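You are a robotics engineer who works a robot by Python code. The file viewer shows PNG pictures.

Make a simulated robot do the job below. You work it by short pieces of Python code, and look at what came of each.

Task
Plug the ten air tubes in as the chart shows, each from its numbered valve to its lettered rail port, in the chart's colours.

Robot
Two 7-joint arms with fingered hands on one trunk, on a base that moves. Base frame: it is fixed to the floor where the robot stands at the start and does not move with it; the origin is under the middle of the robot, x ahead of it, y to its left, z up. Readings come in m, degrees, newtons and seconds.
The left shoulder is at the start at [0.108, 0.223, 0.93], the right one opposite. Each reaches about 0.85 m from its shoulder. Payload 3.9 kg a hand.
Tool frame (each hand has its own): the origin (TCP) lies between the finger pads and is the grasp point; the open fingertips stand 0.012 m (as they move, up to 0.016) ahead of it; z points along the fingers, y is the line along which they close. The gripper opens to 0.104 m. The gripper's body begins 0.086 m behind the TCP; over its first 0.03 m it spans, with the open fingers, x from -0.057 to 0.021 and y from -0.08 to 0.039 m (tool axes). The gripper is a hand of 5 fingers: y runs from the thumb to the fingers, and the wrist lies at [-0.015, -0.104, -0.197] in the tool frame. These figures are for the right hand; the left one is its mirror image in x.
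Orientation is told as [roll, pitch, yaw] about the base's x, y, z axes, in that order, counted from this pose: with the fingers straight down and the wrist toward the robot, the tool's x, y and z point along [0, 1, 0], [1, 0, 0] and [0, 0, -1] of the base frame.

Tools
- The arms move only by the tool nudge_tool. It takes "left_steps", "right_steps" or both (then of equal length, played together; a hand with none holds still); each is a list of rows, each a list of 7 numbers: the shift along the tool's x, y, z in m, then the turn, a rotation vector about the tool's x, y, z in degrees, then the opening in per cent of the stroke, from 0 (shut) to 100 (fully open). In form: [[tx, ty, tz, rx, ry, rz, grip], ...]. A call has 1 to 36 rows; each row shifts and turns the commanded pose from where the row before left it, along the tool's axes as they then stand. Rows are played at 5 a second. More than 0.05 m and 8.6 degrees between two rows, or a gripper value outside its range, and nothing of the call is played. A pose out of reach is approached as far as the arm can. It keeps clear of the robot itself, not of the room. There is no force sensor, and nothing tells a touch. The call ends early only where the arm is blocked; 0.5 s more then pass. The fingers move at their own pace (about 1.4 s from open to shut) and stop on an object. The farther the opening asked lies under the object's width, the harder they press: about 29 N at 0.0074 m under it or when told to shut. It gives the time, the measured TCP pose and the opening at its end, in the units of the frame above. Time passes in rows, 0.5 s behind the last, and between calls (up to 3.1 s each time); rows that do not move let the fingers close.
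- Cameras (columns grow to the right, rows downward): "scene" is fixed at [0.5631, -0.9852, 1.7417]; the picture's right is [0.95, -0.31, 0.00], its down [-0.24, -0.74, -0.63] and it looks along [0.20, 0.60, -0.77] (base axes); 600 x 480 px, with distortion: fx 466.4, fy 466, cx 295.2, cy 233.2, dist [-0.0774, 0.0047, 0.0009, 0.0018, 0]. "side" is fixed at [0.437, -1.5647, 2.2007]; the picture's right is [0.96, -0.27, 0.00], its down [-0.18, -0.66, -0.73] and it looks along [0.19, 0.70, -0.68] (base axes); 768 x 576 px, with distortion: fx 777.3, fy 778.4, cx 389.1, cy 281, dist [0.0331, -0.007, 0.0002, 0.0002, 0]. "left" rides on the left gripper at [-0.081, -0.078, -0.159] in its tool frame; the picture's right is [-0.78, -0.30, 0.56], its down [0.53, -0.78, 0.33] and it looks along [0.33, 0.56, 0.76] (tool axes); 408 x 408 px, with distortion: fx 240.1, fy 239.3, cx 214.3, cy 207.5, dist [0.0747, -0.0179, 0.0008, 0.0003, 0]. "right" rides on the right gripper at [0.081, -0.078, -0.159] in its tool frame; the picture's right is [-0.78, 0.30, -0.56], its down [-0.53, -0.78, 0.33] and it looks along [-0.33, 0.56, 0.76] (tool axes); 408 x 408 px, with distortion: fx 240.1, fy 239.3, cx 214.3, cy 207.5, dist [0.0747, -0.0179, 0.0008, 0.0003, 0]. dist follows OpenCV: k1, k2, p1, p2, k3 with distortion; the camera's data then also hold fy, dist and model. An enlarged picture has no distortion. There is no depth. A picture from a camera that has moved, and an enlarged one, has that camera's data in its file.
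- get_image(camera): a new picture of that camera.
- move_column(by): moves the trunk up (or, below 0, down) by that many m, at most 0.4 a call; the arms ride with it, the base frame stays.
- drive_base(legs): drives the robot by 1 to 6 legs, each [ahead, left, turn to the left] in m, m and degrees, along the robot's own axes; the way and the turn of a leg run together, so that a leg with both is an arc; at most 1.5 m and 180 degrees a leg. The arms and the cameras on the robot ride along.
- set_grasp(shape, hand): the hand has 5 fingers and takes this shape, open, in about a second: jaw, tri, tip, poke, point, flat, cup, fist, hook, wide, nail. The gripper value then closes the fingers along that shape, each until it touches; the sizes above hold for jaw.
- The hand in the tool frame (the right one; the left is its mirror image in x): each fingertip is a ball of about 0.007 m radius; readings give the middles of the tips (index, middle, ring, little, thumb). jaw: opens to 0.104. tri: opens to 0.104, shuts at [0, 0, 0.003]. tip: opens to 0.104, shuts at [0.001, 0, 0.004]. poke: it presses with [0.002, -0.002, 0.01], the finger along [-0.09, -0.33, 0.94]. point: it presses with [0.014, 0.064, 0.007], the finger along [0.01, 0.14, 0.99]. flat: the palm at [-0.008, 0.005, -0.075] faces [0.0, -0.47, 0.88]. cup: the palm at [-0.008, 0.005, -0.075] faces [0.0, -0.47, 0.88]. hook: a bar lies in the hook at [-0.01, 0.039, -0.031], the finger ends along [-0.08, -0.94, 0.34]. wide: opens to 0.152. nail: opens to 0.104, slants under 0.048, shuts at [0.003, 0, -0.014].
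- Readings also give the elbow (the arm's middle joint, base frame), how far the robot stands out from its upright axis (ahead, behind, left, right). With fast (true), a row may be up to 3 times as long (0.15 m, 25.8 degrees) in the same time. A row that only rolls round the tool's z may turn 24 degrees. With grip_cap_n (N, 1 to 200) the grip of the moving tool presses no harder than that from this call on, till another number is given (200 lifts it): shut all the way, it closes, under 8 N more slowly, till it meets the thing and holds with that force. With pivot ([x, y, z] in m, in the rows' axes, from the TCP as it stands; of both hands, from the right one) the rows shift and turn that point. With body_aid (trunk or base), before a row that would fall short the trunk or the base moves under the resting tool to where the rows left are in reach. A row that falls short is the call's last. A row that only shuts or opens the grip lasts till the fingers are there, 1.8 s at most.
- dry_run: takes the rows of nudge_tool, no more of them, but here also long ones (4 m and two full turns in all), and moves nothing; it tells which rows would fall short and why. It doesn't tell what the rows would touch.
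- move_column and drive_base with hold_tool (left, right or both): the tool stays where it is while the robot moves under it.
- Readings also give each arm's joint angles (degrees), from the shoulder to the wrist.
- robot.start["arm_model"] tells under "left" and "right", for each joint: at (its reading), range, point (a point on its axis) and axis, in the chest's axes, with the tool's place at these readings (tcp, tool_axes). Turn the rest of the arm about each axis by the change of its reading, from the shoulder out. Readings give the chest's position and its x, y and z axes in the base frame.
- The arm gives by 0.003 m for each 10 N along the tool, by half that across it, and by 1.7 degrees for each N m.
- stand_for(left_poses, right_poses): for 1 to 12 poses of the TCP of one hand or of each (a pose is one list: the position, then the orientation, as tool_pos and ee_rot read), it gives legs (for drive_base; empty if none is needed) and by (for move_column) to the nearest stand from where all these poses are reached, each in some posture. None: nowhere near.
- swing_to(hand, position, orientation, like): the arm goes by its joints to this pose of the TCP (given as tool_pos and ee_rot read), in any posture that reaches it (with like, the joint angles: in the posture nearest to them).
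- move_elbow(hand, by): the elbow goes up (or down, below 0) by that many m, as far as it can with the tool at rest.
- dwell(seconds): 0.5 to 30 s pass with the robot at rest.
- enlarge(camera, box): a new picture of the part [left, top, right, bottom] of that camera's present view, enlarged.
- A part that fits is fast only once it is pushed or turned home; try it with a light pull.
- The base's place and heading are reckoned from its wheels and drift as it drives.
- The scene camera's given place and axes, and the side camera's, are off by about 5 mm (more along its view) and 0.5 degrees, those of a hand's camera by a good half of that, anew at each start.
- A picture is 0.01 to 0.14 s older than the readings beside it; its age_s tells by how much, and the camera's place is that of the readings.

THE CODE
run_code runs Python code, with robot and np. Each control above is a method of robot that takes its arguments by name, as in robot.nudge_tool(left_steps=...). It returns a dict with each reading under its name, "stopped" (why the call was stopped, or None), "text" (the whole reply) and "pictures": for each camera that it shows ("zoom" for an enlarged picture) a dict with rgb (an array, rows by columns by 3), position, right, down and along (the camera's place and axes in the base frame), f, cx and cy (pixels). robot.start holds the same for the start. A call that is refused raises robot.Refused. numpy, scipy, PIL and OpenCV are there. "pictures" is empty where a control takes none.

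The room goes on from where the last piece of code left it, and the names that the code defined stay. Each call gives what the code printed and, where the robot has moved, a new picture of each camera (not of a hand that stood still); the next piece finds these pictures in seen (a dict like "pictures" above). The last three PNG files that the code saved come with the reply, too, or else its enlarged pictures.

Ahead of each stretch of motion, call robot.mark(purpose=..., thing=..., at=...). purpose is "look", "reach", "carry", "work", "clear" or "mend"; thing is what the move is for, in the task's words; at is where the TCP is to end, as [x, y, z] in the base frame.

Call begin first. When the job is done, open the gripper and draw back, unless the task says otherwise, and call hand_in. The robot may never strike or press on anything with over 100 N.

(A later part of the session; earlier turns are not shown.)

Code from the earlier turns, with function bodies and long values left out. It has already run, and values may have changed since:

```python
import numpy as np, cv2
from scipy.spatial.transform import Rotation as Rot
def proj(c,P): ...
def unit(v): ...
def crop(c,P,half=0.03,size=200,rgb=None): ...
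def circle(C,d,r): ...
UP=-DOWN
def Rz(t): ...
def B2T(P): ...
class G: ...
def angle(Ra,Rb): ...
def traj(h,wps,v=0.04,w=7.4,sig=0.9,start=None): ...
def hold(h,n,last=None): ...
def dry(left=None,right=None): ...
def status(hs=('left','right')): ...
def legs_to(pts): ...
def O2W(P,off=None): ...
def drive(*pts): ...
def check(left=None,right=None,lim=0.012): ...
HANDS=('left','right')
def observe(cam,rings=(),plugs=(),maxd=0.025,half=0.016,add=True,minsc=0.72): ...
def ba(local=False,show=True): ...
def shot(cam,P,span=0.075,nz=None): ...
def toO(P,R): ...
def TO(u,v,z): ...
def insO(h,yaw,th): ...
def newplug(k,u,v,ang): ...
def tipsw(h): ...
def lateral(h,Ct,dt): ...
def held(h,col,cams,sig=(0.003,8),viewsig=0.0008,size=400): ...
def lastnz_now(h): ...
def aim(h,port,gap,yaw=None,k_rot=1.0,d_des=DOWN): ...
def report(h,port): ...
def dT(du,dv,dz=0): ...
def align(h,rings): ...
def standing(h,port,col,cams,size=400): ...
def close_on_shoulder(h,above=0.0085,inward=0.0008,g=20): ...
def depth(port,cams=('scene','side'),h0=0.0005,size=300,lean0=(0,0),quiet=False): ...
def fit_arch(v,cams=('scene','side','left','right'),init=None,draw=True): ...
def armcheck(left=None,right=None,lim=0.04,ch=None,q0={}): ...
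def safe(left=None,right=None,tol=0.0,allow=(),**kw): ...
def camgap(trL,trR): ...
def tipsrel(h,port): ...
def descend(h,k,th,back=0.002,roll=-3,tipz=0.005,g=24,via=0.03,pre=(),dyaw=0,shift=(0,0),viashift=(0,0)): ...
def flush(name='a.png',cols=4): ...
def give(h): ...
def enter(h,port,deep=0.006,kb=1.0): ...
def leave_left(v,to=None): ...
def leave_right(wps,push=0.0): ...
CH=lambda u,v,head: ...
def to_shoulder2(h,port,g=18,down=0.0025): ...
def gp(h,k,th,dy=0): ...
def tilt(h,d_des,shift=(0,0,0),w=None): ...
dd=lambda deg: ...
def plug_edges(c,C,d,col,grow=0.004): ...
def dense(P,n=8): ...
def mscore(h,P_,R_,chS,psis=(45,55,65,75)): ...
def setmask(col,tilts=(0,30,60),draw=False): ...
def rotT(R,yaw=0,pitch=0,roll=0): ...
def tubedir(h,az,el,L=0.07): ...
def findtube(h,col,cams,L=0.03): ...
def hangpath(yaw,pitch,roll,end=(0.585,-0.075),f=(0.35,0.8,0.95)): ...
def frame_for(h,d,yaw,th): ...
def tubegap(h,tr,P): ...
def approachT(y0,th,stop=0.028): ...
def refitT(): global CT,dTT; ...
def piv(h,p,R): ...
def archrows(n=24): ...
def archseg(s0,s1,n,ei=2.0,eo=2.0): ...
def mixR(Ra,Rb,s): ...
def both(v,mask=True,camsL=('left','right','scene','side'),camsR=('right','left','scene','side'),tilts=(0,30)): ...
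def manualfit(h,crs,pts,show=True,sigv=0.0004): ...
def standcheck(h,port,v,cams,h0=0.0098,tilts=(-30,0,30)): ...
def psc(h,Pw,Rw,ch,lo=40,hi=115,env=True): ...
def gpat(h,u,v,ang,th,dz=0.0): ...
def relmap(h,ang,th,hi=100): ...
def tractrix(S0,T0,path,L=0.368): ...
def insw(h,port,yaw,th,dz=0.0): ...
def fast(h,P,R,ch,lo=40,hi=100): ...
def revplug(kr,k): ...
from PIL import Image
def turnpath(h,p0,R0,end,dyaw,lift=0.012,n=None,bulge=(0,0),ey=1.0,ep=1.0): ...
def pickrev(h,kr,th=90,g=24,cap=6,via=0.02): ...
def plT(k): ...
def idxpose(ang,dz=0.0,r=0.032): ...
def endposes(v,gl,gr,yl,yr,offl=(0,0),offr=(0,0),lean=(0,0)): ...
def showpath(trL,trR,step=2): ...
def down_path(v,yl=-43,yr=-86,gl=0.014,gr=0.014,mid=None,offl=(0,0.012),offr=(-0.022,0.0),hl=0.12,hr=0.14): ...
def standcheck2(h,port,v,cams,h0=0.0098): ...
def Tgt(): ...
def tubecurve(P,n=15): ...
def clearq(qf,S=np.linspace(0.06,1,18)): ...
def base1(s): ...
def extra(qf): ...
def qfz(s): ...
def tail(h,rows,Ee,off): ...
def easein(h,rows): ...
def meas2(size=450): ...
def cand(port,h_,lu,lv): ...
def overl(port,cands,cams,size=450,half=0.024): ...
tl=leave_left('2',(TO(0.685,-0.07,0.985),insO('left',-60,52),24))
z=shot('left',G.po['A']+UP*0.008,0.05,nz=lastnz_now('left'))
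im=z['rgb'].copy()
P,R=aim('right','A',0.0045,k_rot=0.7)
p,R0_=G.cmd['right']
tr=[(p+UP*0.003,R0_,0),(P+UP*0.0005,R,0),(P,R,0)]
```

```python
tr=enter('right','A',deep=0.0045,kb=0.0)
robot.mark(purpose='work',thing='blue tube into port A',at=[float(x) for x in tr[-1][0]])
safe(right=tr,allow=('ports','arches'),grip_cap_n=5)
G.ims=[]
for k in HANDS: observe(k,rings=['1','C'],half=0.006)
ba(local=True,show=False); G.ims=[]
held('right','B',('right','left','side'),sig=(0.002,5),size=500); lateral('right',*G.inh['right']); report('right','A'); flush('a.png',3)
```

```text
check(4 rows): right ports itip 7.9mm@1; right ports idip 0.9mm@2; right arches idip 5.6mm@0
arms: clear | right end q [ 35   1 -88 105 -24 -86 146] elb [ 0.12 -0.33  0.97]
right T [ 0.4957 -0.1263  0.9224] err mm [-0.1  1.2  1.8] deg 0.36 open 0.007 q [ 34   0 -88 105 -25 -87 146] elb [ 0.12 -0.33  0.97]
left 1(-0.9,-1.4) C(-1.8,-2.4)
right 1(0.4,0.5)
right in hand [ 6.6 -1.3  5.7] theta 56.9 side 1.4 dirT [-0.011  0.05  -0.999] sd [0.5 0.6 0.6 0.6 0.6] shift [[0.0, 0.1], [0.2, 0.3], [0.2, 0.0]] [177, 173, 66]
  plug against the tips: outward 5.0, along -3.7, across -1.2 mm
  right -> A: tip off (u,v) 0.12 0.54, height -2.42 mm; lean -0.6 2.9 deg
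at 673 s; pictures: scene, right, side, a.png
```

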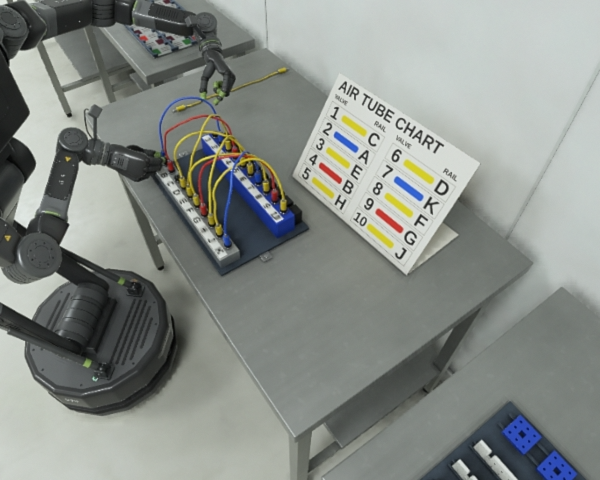

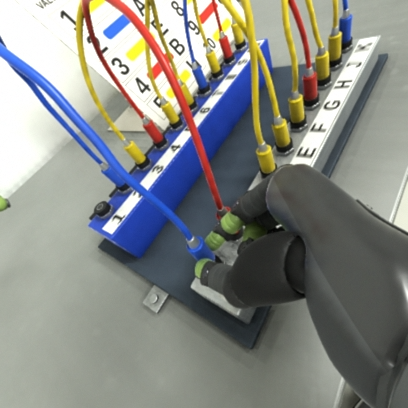

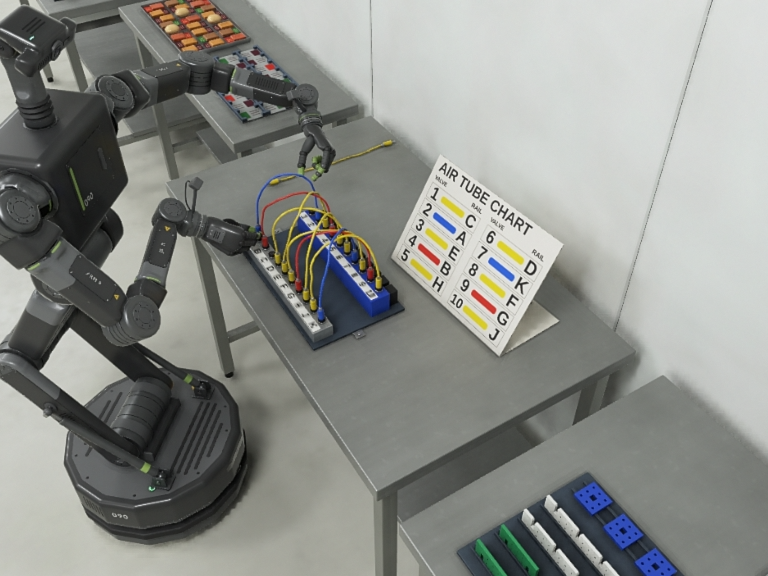

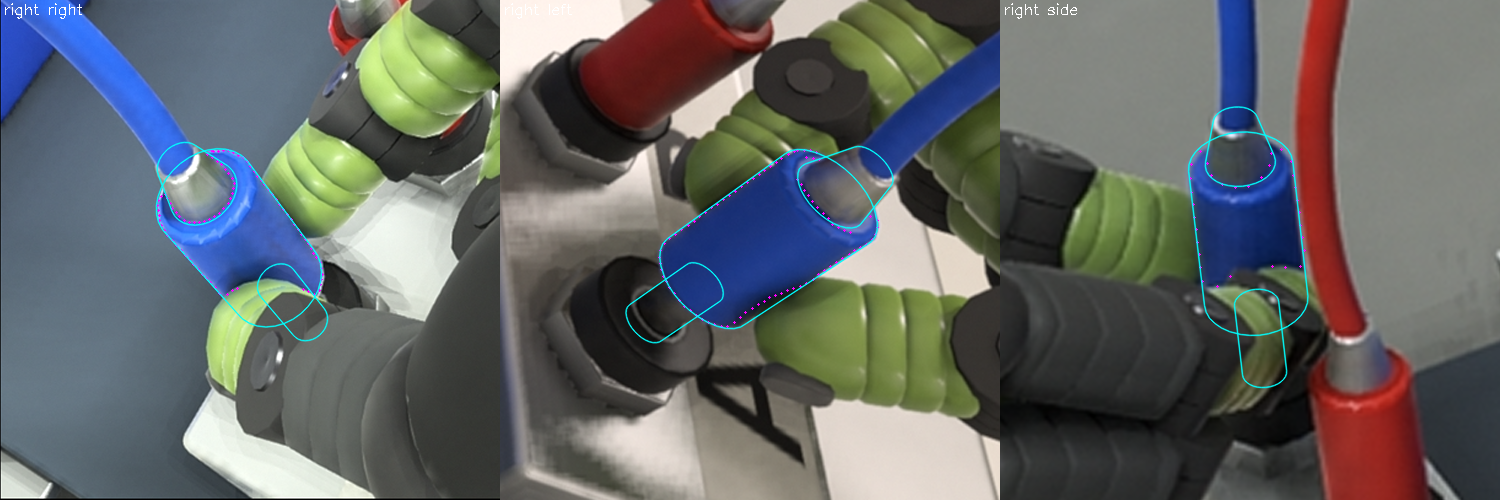

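```python
tr=to_shoulder2('right','A',g=18,down=0.0015); R=tr[0][1]
tr=[(p-R_[:,1]*(0.0012 if i>=3 else 0),R_,g) for i,(p,R_,g) in enumerate(tr)]
robot.mark(purpose='work',thing='blue tube into port A',at=[float(x) for x in tr[-1][0]])
safe(right=tr,allow=('ports','arches'),grip_cap_n=5)
G.ims=[]; G.tubemask=None
for k in HANDS: observe(k,rings=['1','C'],half=0.006)
ba(local=True,show=False); G.ims=[]
r=depth('A',('right','left','side'),h0=0.0098,size=450); G.plug['right']=(r[2],r[3])
standing('right','A','B',('right','left','side'),size=450); print(G.inh['right']); tipsrel('right','A'); flush('a.png',3)
```

```text
check(10 rows): right ports itip 6.4mm@3; right ports idip -0.7mm@5; right arches idip 1.6mm@8; right arches itip 11.8mm@7
arms: clear | right end q [ 36  -1 -86 106 -23 -88 144] elb [ 0.13 -0.33  0.98]
right T [ 0.5017 -0.1229  0.9456] err mm [-0.9  2.2  2.8] deg 0.38 open 0.0187 q [ 36  -2 -86 106 -23 -89 144] elb [ 0.13 -0.32  0.98]
left 1(-0.8,-1.3) C(-1.7,-2.3)
right 1(-0.4,1.2)
A: sleeve 9.40 mm above the collar, lean 5.6 2.1 [153, 165, 23]
  right -> A: tip off (u,v) 0.05 -0.05, height -3.17 mm; lean 5.4 1.9 deg
  plug against the tips: outward -6.0, along 0.7, across -0.9 mm
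   [191, 164, 23] [[0.0, -0.1], [-0.1, 0.1], [-0.1, -0.0]]
(array([-0.0189,  0.0005,  0.0111]), array([-0.7778,  0.0713,  0.6244]))
  tips rel port: index [  6.5 -17.1  40.5] thumb [-2.8 15.6 43.8] mid [ 1.8 -0.8 42.1] tcp [-1.2 -1.6 44. ]
at 675 s; pictures: scene, right, side, a.png
```

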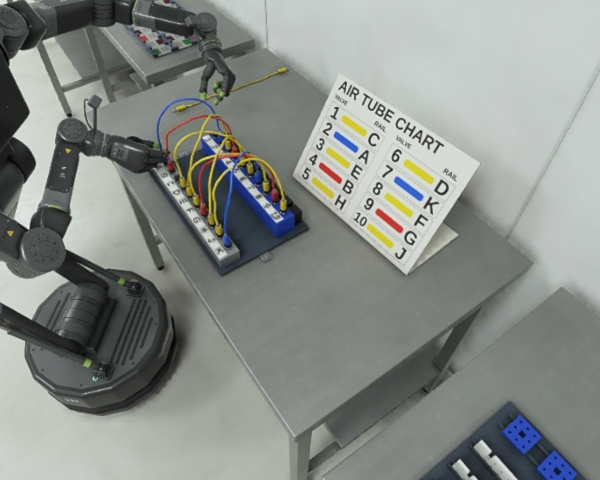

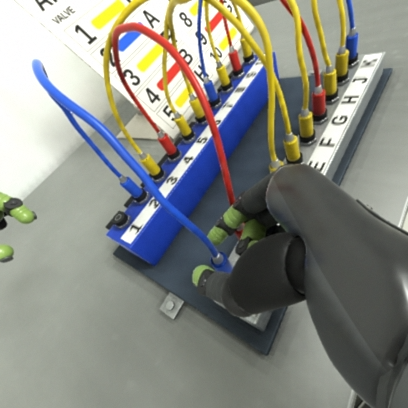

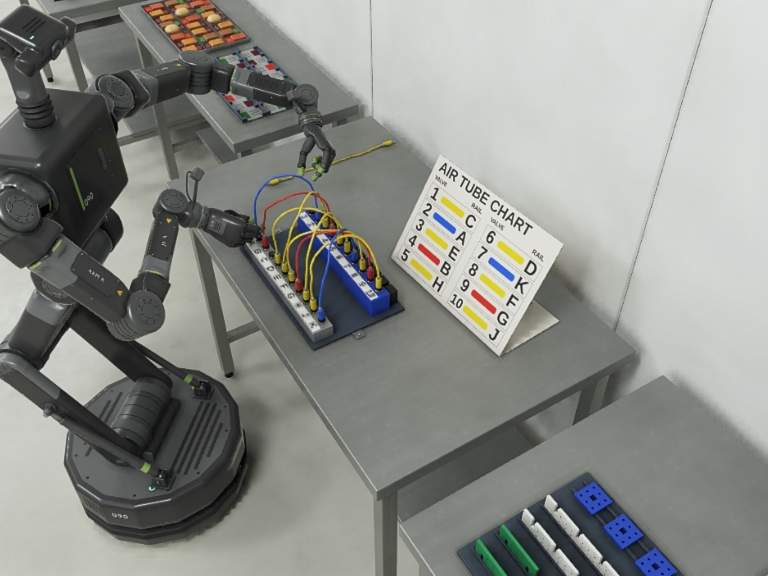

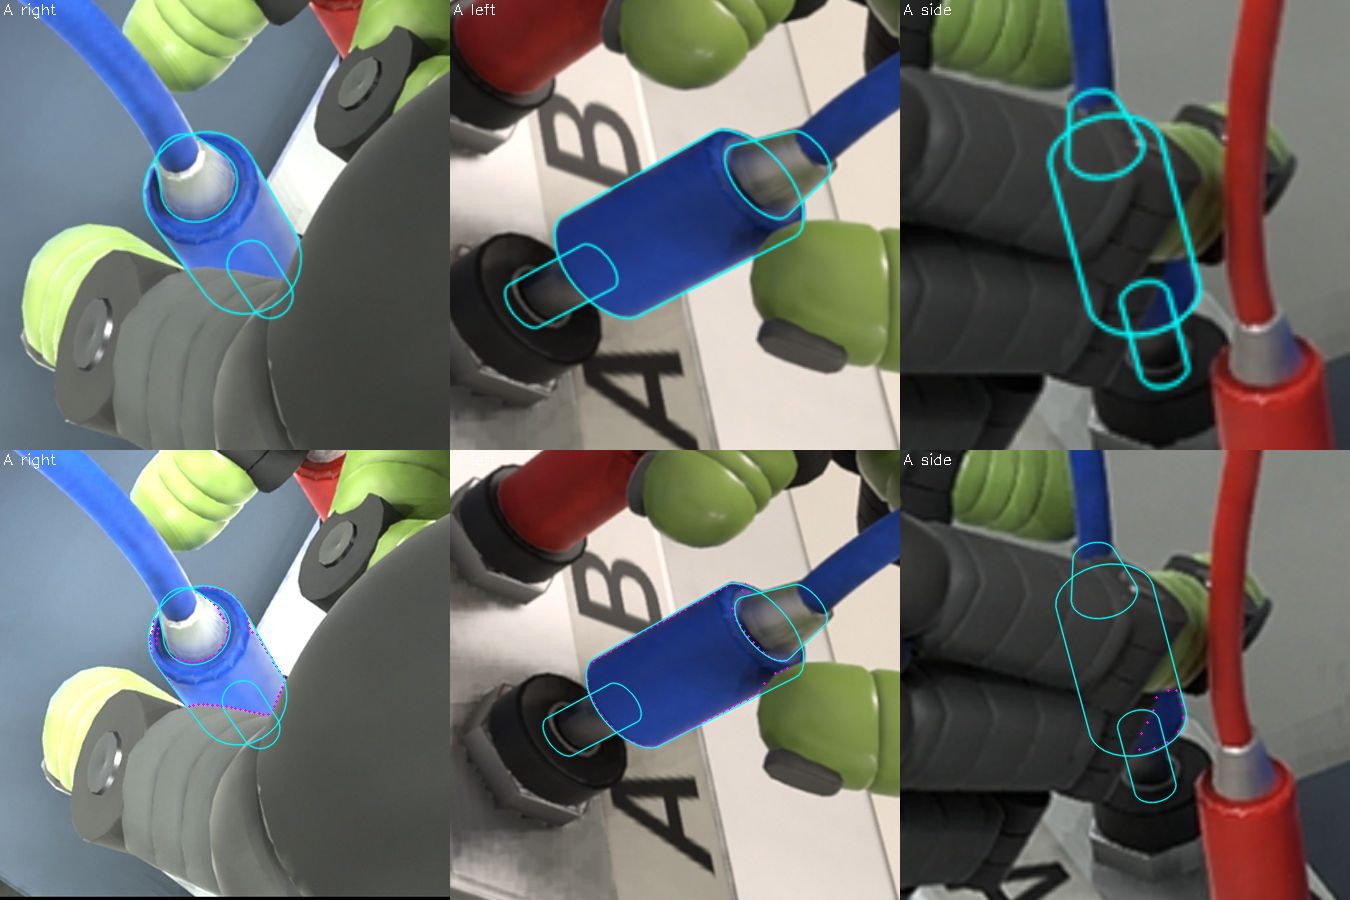

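```python
def press3(h,port,rem,sh,inward=0.0,extra=0.009,level=0.8,sp=0.004):
    ps,R=close_on_shoulder(h,inward=inward); g=G.grip[h]; s=dT(*sh); m=np.array([0,-0.001,0.0033])
    t=tipsw(h); y=unit(Rz(-G.off[2])@(t[0]-t[1])); ax=np.cross(y,unit(y*[1,1,0])); R2=Rot.from_rotvec(ax*level).as_matrix()@R; ps=ps+R@m-R2@m
    return [(ps,R2,g*0.5),(ps,R2,0),(ps,R2,0)]+traj(h,[(ps+s-UP*0.008,R2,0,0.003),(ps+s-UP*(rem+extra),R2,0,sp)],sig=0.5,start=(ps,R2,0))
tr=press3('right','A',0.0096,(0.0017,0.0012),inward=0.0,extra=0.009)
robot.mark(purpose='work',thing='blue tube into port A',at=[float(x) for x in tr[-1][0]])
safe(right=tr,allow=('ports','arches'),grip_cap_n=12)
G.ims=[]; observe('left',rings=['1','C'],half=0.006); align('right',['1','C']); G.ims=[]
for p_ in ('A','B'): depth(p_,('left',),h0=0.0,size=450)
tipsrel('right','A'); print('give',give('right')*1000); flush('a.png',3)
```

```text
check(10 rows): right arches idip 5.0mm@4; right ports itip 9.3mm@7; right ports idip 1.6mm@9
arms: clear | right end q [ 35  -1 -89 103 -28 -87 145] elb [ 0.12 -0.33  0.97]
right T [ 0.4991 -0.1248  0.9332] err mm [0.7 1.2 7.9] deg 0.58 open 0.0 q [ 35  -1 -90 104 -28 -88 145] elb [ 0.13 -0.33  0.98]
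left 1(-1.3,-2.6) C(-2.1,-3.8)
right 1(0.4,-0.9)
A: sleeve -0.39 mm above the collar, lean 0.8 0.3 [139]
B: sleeve -0.73 mm above the collar, lean 1.1 1.6 [126]
  tips rel port: index [ 4.5 -7.2 30.7] thumb [-1.   7.3 30.3] mid [ 1.8  0.1 30.5] tcp [-3.6 -1.7 31.3]
give 7.896241269534365
at 678 s; pictures: scene, right, side, a.png
```

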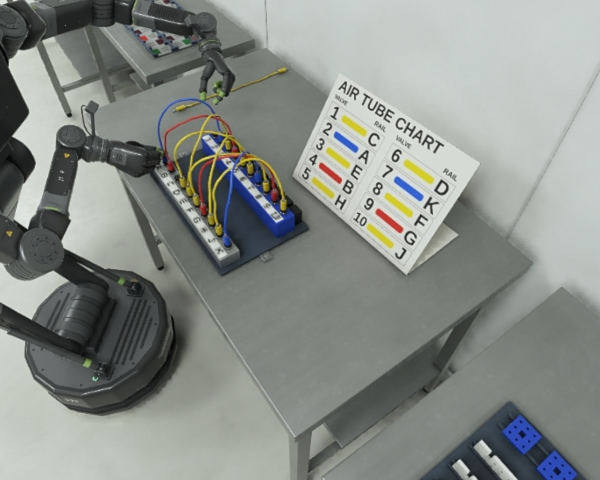

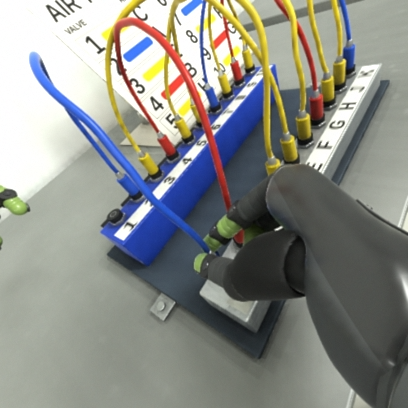

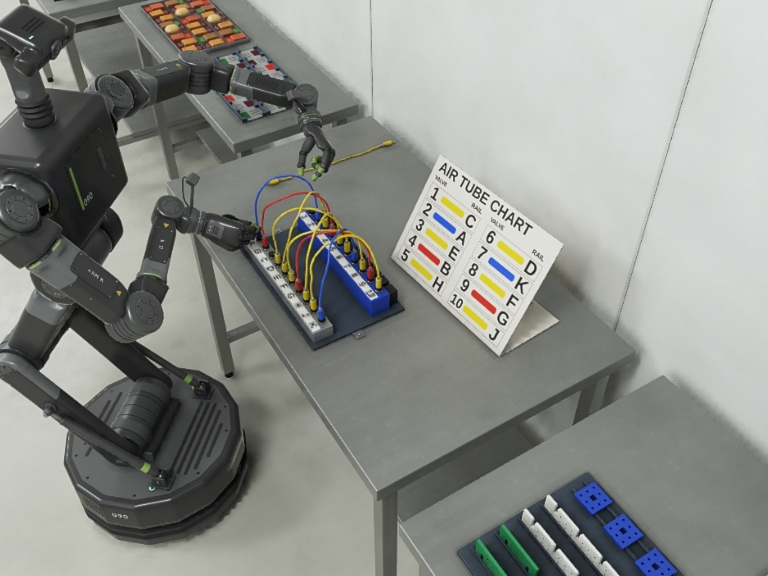

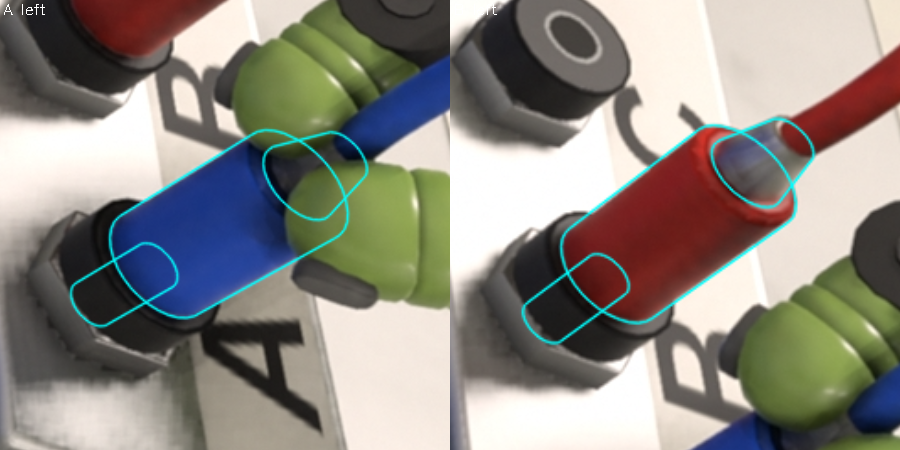

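```python
ims=[]
for p_ in ('A','B','D'):
    z=shot('left',G.po[p_]+UP*0.004,0.04,nz=lastnz_now('left')); im=crop(z,G.po[p_]+UP*0.002,0.013,500,z['rgb']).astype(float); ims.append((255*(im/255)**0.6).astype(np.uint8))
Image.fromarray(np.hstack(ims)).save('a.png')
```

```text
at 678 s; pictures: a.png
```

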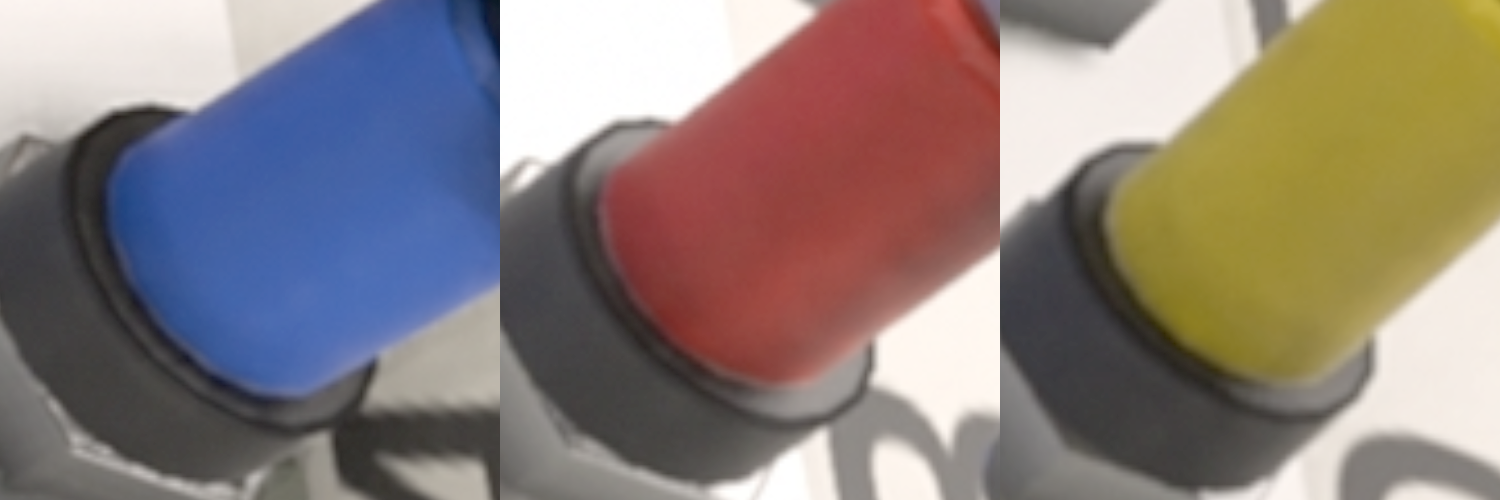

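```python
G.done.add('A'); G.ims=[]; G.tubemask=None
fit_arch('2'); P=np.array([B2T(x) for x in G.arch['2']]); print(P[[0,5,10,15,20,30,40,45,50,55,-1]].round(3).tolist()); flush('a.png',2)
newplug('Y2n10',0.659,0.117,-182); newplug('Y2f10',1.043,0.112,-3); G.ims=[]
for c in ('scene','side'): observe(c,plugs=['Y2n10','Y2f10'])
ba(local=True,show=False); print(plT('Y2n10'),plT('Y2f10')); flush('b.png',4)
print(tractrix((0.681,0.117),(1.021,0.113),[(0.455,-0.035)],L=0.342))
TG={'rev':('left',*gpat('left',0.659,0.117,-2,90),30,110),'rel':('left',*gpat('left',0.452,-0.055,85,90),30,110),
    'pr':('right',*gpat('right',0.447,-0.055,-125,64),50,130),'pl':('left',*gpat('left',0.80,0.08,15,52),30,110),
    'il':('left',*insw('left','1',-45,55),30,110),'ir':('right',*insw('right','C',-86,64),30,130)}
res_=[]
for u in (0.06,0.09,0.12,0.15):
    for v_ in (0.10,0.14,0.18,0.22):
        for hd in (-20,-26,-32,-38):
            if np.hypot(u-0.454,v_-0.253)<0.345: continue
            ch_=CH(u,v_,hd); sc={k:psc(t[0],t[1],t[2],ch_,lo=t[3],hi=t[4]) for k,t in TG.items()}
            res_.append((min(s[0] for s in sc.values()),(u,v_,hd),sc))
res_.sort(key=lambda r:-r[0])
for r in res_[:12]: print(r)
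```

```text
arch 2 top [ 0.584 -0.158  1.078] len 0.347
[[0.657, -0.175, 0.957], [0.654, -0.175, 0.986], [0.648, -0.175, 1.015], [0.636, -0.174, 1.042], [0.618, -0.17, 1.064], [0.568, -0.152, 1.076], [0.522, -0.138, 1.044], [0.51, -0.137, 1.018], [0.503, -0.137, 0.989], [0.501, -0.137, 0.959], [0.502, -0.137, 0.935]]
scene Y2n10(-0.3,-0.6,-0.1deg) rim 0.48 Y2f10(0.2,1.4,-4.7deg) rim 0.31 REJECTED
side Y2n10(-0.5,0.2,-0.4deg) rim 0.50 Y2f10(0.2,1.1,-3.4deg) rim 0.44 REJECTED
(np.float64(0.6587), np.float64(0.117), np.float64(-181.0)) (np.float64(1.043), np.float64(0.112), np.float64(-3.0))
(array([0.7807, 0.0694]), np.float64(17.78170484910361))
(1.5, (0.09, 0.22, -38), {'rev': (4.2, 80), 'rel': (1.7, 110), 'pr': (1.5, 100), 'pl': (3.6, 70), 'il': (2.0, 30), 'ir': (2.7, 40)})
(1.3, (0.09, 0.18, -32), {'rev': (4.4, 80), 'rel': (1.6, 110), 'pr': (1.3, 110), 'pl': (3.6, 70), 'il': (1.9, 30), 'ir': (2.7, 30)})
(1.2, (0.09, 0.14, -26), {'rev': (4.2, 80), 'rel': (1.6, 110), 'pr': (1.2, 110), 'pl': (3.6, 70), 'il': (1.8, 30), 'ir': (2.3, 30)})
(1.1, (0.06, 0.18, -38), {'rev': (4.3, 80), 'rel': (1.8, 110), 'pr': (1.1, 90), 'pl': (3.6, 70), 'il': (1.8, 30), 'ir': (2.4, 30)})
(1.1, (0.09, 0.1, -20), {'rev': (3.9, 80), 'rel': (1.7, 100), 'pr': (1.1, 110), 'pl': (3.6, 70), 'il': (1.5, 30), 'ir': (2.0, 30)})
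(1.1, (0.09, 0.18, -38), {'rev': (4.0, 80), 'rel': (1.7, 110), 'pr': (1.1, 100), 'pl': (3.6, 80), 'il': (2.7, 40), 'ir': (2.6, 30)})
(1.1, (0.12, 0.14, -20), {'rev': (4.3, 80), 'rel': (1.3, 100), 'pr': (1.1, 120), 'pl': (3.6, 90), 'il': (1.9, 50), 'ir': (1.7, 30)})
(1.1, (0.12, 0.14, -26), {'rev': (4.1, 80), 'rel': (1.4, 100), 'pr': (1.1, 110), 'pl': (3.6, 80), 'il': (2.7, 70), 'ir': (1.9, 30)})
(1.0, (0.06, 0.14, -32), {'rev': (4.1, 80), 'rel': (1.7, 110), 'pr': (1.0, 100), 'pl': (3.6, 70), 'il': (1.6, 30), 'ir': (2.6, 30)})
(1.0, (0.09, 0.14, -32), {'rev': (4.3, 80), 'rel': (1.6, 110), 'pr': (1.0, 100), 'pl': (3.6, 80), 'il': (2.6, 40), 'ir': (2.6, 30)})
(1.0, (0.12, 0.14, -32), {'rev': (3.7, 80), 'rel': (1.6, 110), 'pr': (1.0, 110), 'pl': (3.6, 80), 'il': (3.3, 60), 'ir': (2.2, 30)})
(0.9, (0.06, 0.1, -26), {'rev': (3.8, 80), 'rel': (1.7, 100), 'pr': (0.9, 100), 'pl': (3.5, 70), 'il': (1.3, 30), 'ir': (2.3, 30)})
at 678 s; pictures: a.png, b.png
```

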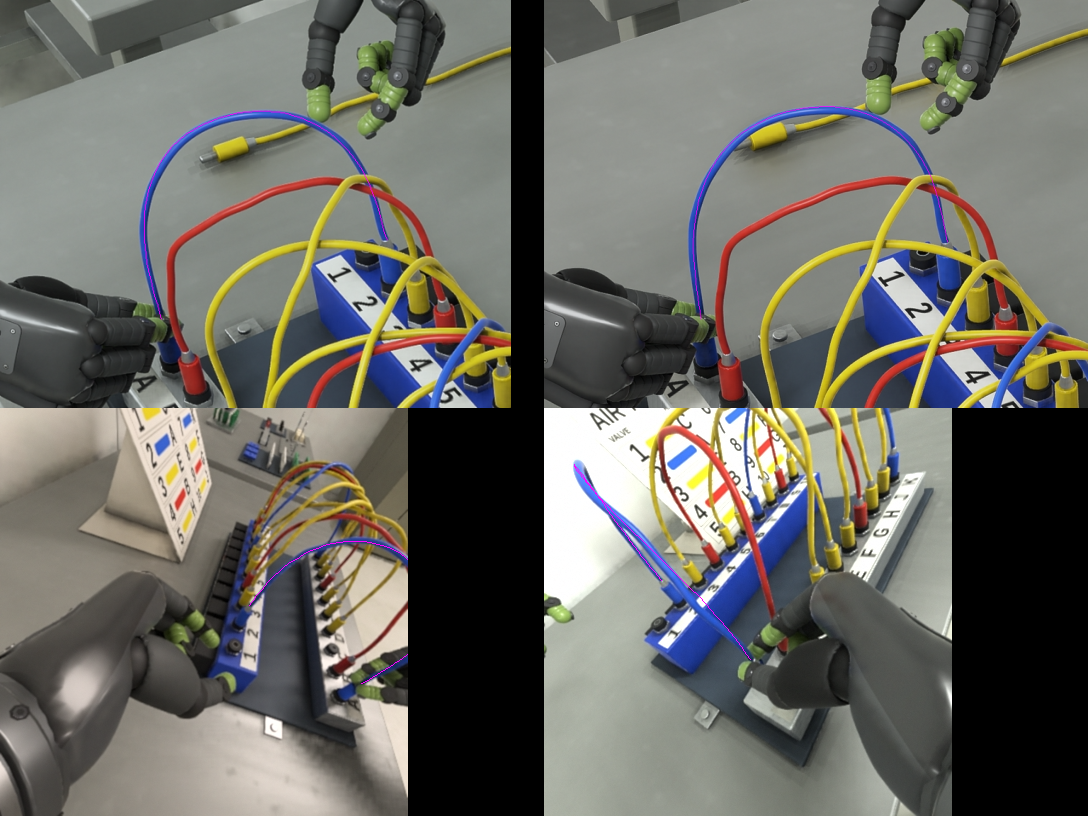

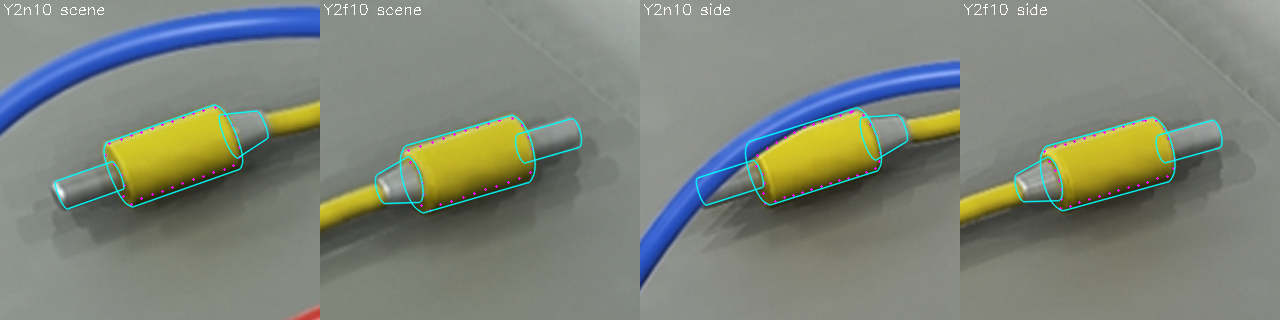

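```python
S2=(0.10,0.18,-34.0)
revplug('Y2nr','Y2n10')
Pw,Rw=gp('left','Y2nr',90); PL0,RL0=toO(Pw+UP*0.075,Rw)
pl,Rl=G.cmd['left']; pr,Rr=G.cmd['right']
_,RRh=toO(*gpat('right',0.447,-0.055,-115,64))
PR0=TO(0.405,-0.235,0.995); RR0=mixR(Rr,RRh,0.45)
trR=leave_right([(TO(0.445,-0.15,0.965),mixR(Rr,RR0,0.15),22,0.025),(PR0,RR0,24,0.025)])
tl=traj('left',[(TO(0.67,0.05,0.975),mixR(Rl,RL0,0.55),24),(PL0,RL0,24,0.02)])
print(len(tl),len(trR),angle(Rr,RRh))
trL=hold('left',max(0,len(trR)-len(tl)))+tl
camgap(trL,trR); check(trL,trR); print(armcheck(trL,trR)); dry(trL,trR)
for S in ((0.107,-0.05,-42),(0.104,0.06,-38),S2):
    ch_=CH(*S); print(S,psc('left',O2W(PL0),Rz(G.off[2])@RL0,ch_,30,120),psc('right',O2W(PR0),Rz(G.off[2])@RR0,ch_,30,130))
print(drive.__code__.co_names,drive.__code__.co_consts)
```

```text
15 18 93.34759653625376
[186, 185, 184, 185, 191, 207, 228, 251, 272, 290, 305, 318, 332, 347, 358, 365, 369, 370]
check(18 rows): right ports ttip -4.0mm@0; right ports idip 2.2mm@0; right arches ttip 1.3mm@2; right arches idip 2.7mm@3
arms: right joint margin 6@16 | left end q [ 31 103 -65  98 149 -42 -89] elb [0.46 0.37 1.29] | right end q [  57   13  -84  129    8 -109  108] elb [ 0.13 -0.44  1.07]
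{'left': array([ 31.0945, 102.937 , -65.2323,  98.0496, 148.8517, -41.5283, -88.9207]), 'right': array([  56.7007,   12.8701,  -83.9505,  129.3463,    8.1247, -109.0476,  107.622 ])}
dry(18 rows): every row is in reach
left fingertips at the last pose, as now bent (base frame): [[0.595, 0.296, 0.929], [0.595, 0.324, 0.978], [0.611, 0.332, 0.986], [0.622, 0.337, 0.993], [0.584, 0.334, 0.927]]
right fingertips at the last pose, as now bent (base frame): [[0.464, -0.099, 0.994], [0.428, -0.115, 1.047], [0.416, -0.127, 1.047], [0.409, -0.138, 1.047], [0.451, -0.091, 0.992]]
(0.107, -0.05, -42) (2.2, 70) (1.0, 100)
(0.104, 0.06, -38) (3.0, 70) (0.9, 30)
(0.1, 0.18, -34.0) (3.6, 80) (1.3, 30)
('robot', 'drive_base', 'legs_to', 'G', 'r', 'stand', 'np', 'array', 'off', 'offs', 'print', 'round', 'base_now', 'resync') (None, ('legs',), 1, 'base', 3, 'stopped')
at 678 s; pictures: scene, side
```

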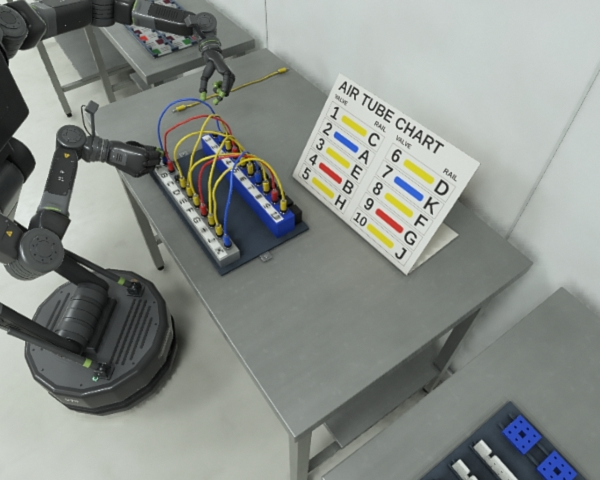

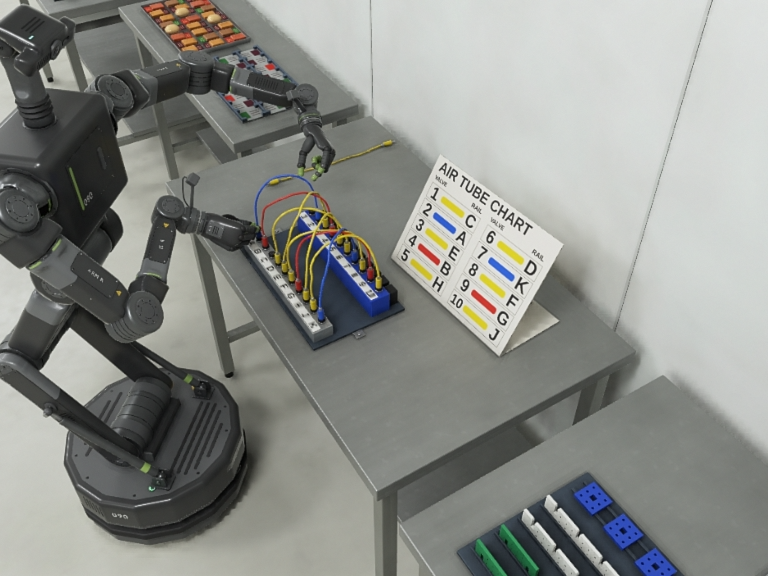

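```python
PR0=TO(0.42,-0.25,0.995); RR0=mixR(Rr,RRh,0.3)
for S in ((0.107,-0.05,-42),(0.104,0.06,-38),S2):
    ch_=CH(*S); print(S,psc('right',O2W(PR0),Rz(G.off[2])@RR0,ch_,30,130))
trR=leave_right([(TO(0.445,-0.15,0.965),mixR(Rr,RR0,0.15),22,0.025),(PR0,RR0,24,0.025)])
trL=hold('left',max(0,len(trR)-len(tl)))+tl
robot.mark(purpose='clear',thing='blue tube in port A',at=[float(x) for x in PR0])
safe(trL,trR,allow=('ports','arches'))
G.ims=[]
for p_ in ('A','K','2','7'): depth(p_,('scene','side'),h0=-0.0005,size=330)
flush('a.png',4)
```

```text
(0.107, -0.05, -42) (1.0, 30)
(0.104, 0.06, -38) (1.0, 30)
(0.1, 0.18, -34.0) (1.5, 30)
check(15 rows): right ports ttip -4.0mm@0; right ports idip 2.2mm@0; right arches ttip 1.3mm@2; right arches idip 2.7mm@3
arms: clear | left end q [ 31 103 -65  98 149 -42 -89] elb [0.46 0.37 1.29] | right end q [  47   17  -78  129   -2 -101  111] elb [ 0.09 -0.43  1.03]
left T [0.6528 0.1378 0.9307] err mm [-1.2  2.5 -2.2] deg 0.22 open 0.0254 q [ 33 103 -68  98 150 -42 -91] elb [0.45 0.38 1.3 ]
right T [ 0.4242 -0.2354  0.9979] err mm [-0.1  2.2  2.9] deg 0.23 open 0.0276 q [  49   16  -80  130   -1 -102  114] elb [ 0.11 -0.44  1.04]
A: sleeve -1.23 mm above the collar, lean 0.5 -4.0 [77, 85]
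K: sleeve -0.91 mm above the collar, lean -0.2 -4.5 [99, 96]
2: sleeve -1.07 mm above the collar, lean 0.8 -4.1 [50, 62]
7: sleeve -1.20 mm above the collar, lean -1.4 -3.1 [81, 82]
at 682 s; pictures: scene, right, left, side, a.png
```

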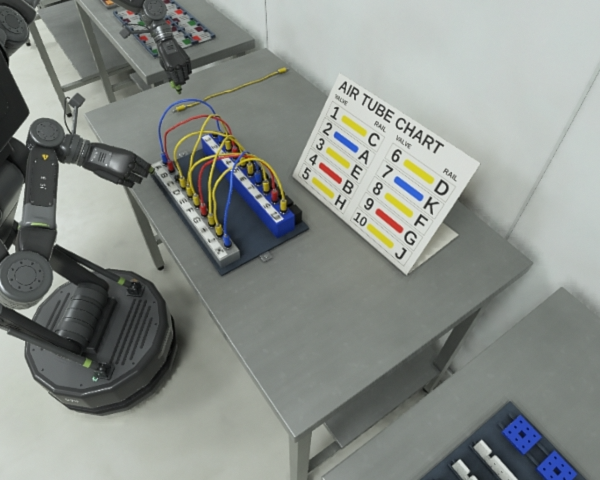

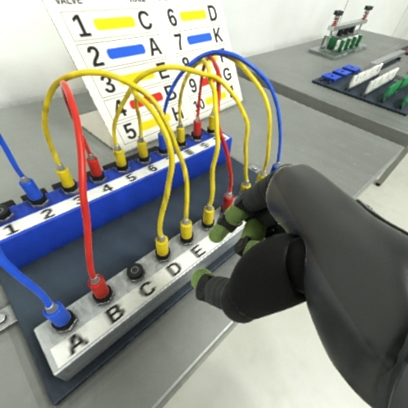

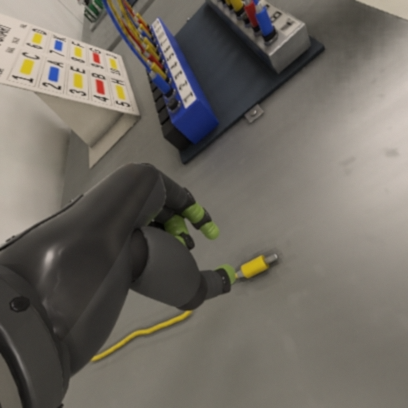

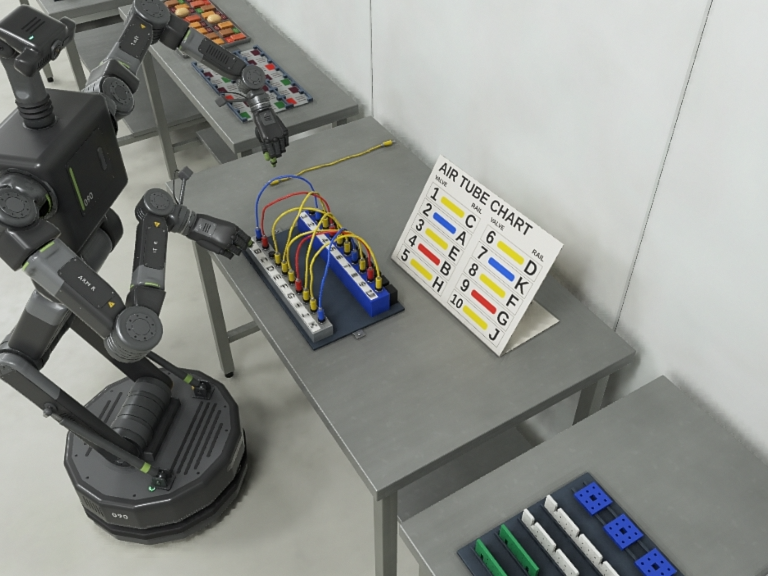

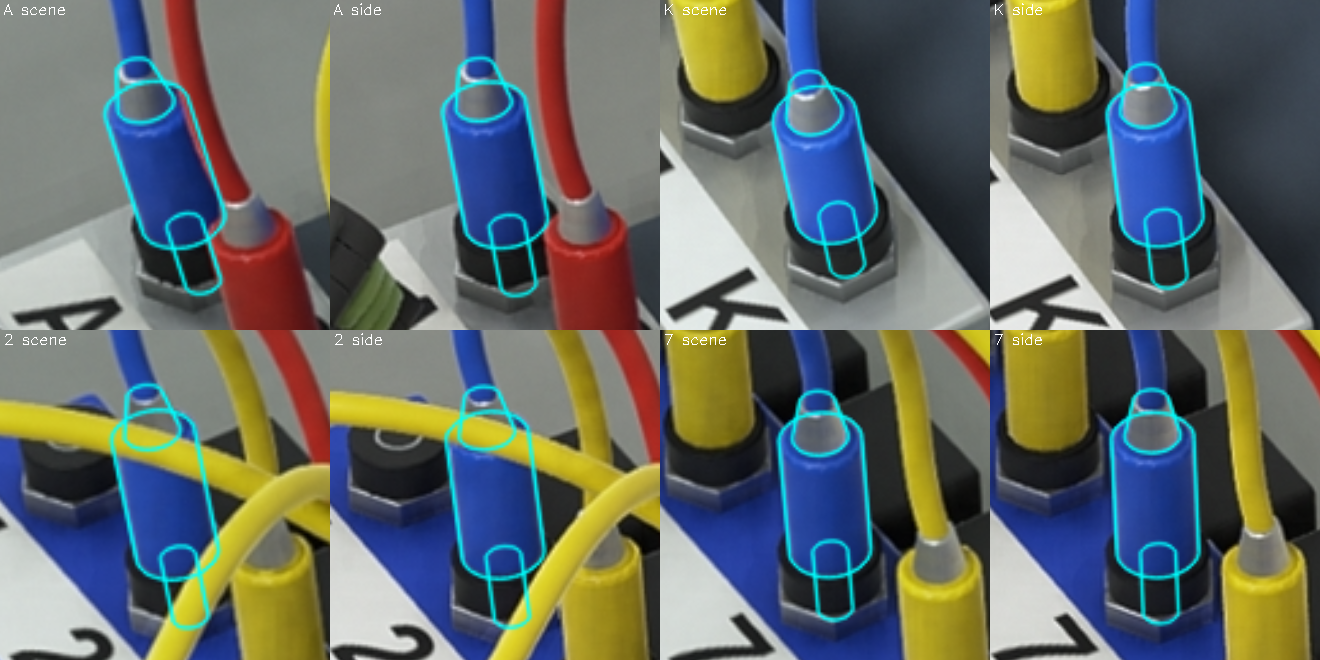

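```python
def drive_hold(S,which='both'):
    real=globals()['robot']
    class Px:
        def __getattr__(s,n): return getattr(real,n)
        def drive_base(s,legs): return real.drive_base(legs=legs,hold_tool=which)
    globals()['robot']=Px()
    try: drive(S)
    finally: globals()['robot']=real
print(legs_to([S2]))
robot.mark(purpose='reach',thing='near plug of the yellow tube for 1-C',at=[float(x) for x in G.cmd['left'][0]])
drive_hold(S2); status(); print(G.r['stopped'])
G.ims=[]; observe('left',rings=['1','C'],plugs=['Y2n10'],half=0.02); observe('right',rings=['1','C'],half=0.02)
for c in ('scene','side'): observe(c,plugs=['Y2n10'])
ba(local=True); flush('a.png',4); print(plT('Y2n10'))
```

```text
[[-0.14870074723584498, 0.17517719244857763, 7.77497177428748]]
base [  0.091   0.178 -32.94 ] None
left T [0.6547 0.1305 0.9314] err mm [0. 0. 0.] deg 0.00 open 0.0254 q [ 50  57 -54  90  93 -56 -38] elb [0.5  0.5  1.13]
right T [ 0.4246 -0.2421  0.9971] err mm [0. 0. 0.] deg 0.00 open 0.0276 q [ 52  55 -65 121  19 -65 106] elb [-0.02 -0.32  1.12]
None
left 1(2.8,-3.1) Y2n10(1.6,-2.3,-0.6deg) rim 0.92
right C(1.6,-2.1)
scene Y2n10(0.1,-0.4,-1.3deg) rim 0.51
side Y2n10(-0.0,0.4,-0.9deg) rim 0.47
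off [ -2.6 -15.2] -1.48 rms 0.19
 nz left [0.3 0.2 0.1] [-0.    0.04  0.03]
 nz right [ 0.  -0.2  0.1] [0.02 0.   0.01]
(np.float64(0.6587), np.float64(0.117), np.float64(-181.8))
at 687 s; pictures: scene, right, left, side, a.png
```

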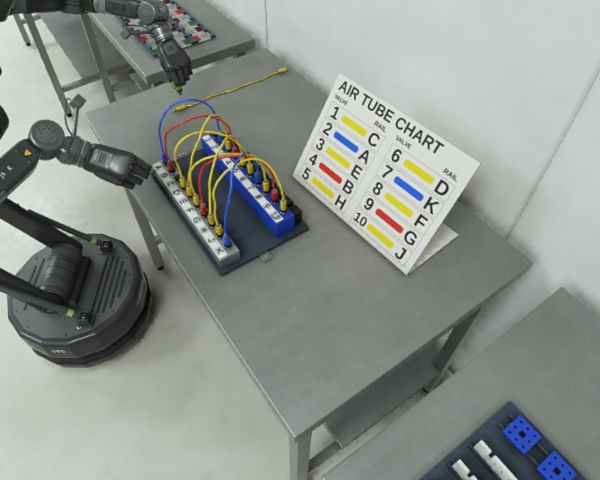

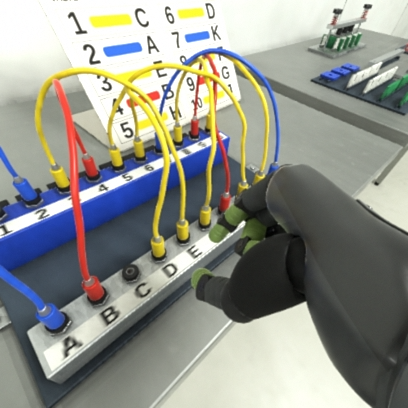

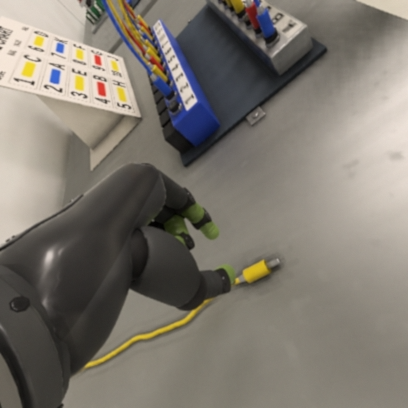

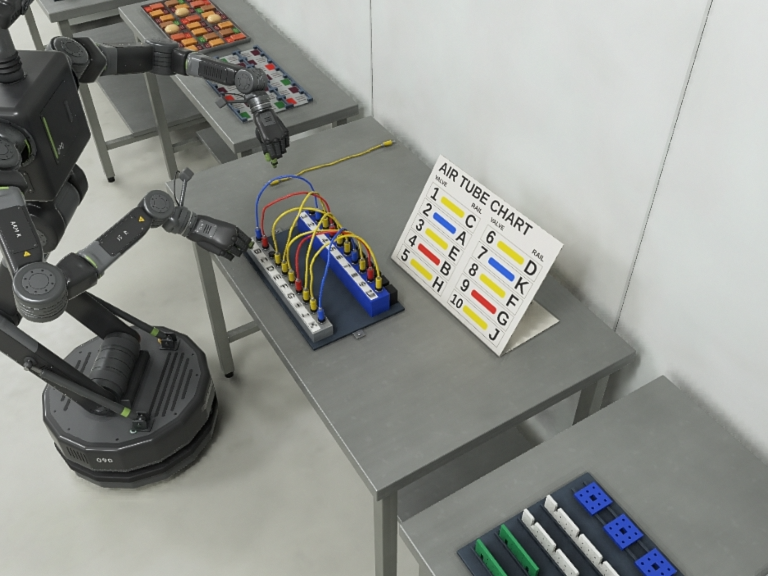

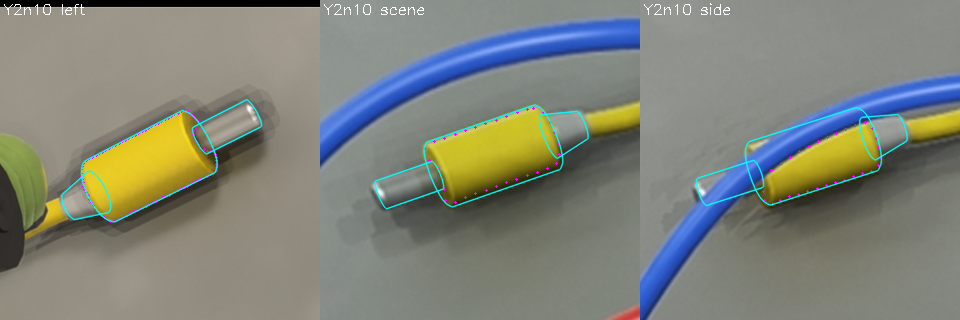

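```python
revplug('Y2nr','Y2n10')
tr,Pw=descend('left','Y2nr',90,g=24,via=0.02,back=-0.001,tipz=0.004)
robot.mark(purpose='reach',thing='near plug of the yellow tube for 1-C',at=[float(x) for x in tr[-1][0]])
ok=pickrev('left','Y2nr',cap=7); flush('a.png',3)
ft=np.array(G.r['left_fingertips']); print(ok,ft[0],ft[4],np.linalg.norm(ft[0]-ft[4]).round(4))
if ok:
    p0,R0=G.cmd['left']
    t2=turnpath('left',p0,R0,(0.452,-0.052),86,lift=0.014,n=15,ey=1.25)
    t2=[(p0+UP*0.003,R0,0),(p0+UP*0.008,R0,0)]+[(p+UP*0.004,R,0) for p,R,g in t2]
    check(left=t2); armcheck(left=t2); camgap(t2,hold('right',1)); dry(left=t2)
```

```text
check(6 rows): left table ttip -3.0mm@5; left table idip 11.6mm@5
arms: clear | left end q [ 47  53 -59  82  94 -50 -46] elb [0.51 0.47 1.1 ]
left T [0.6572 0.1332 0.8636] err mm [0.9 0.9 5.2] deg 0.42 open 0.0262 q [ 44  53 -55  83  92 -51 -45] elb [0.49 0.48 1.1 ]
left along [2.2, 3.7] tips [10.1, 9.3] give 5.2 across 1.0
left T [0.6575 0.1333 0.8635] err mm [1.  1.6 5. ] deg 0.48 open 0.0083 q [ 44  53 -55  83  92 -51 -45] elb [0.49 0.48 1.1 ]
left in hand [-2.6 -2.9  5.2] theta 88.5 side -1.4 dirT [-0.998  0.052 -0.035] sd [0.5 0.7 0.7 1.2 1.7] shift [[0.6, -0.5], [0.5, -0.2], [0.3, -0.3]] [164, 37, 30]
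  plug against the tips: outward 1.5, along 2.0, across 0.3 mm
True [-0.0016  0.0085  0.0041] [ 0.0004 -0.0149  0.0032] 0.0235
check(17 rows): left table ttip 0.3mm@0
arms: left joint margin 6@16 | left end q [  37    7  -65   99   -5 -109   87] elb [0.41 0.26 0.98]
[393, 393, 392, 385, 373, 351, 319, 284, 248, 212, 180, 151, 128, 103, 81, 68, 66]
dry(17 rows): every row is in reach
left fingertips at the last pose, as now bent (base frame): [[0.453, 0.088, 0.859], [0.437, 0.095, 0.919], [0.43, 0.111, 0.927], [0.428, 0.123, 0.932], [0.43, 0.085, 0.858]]
at 691 s; pictures: scene, left, side, a.png
```

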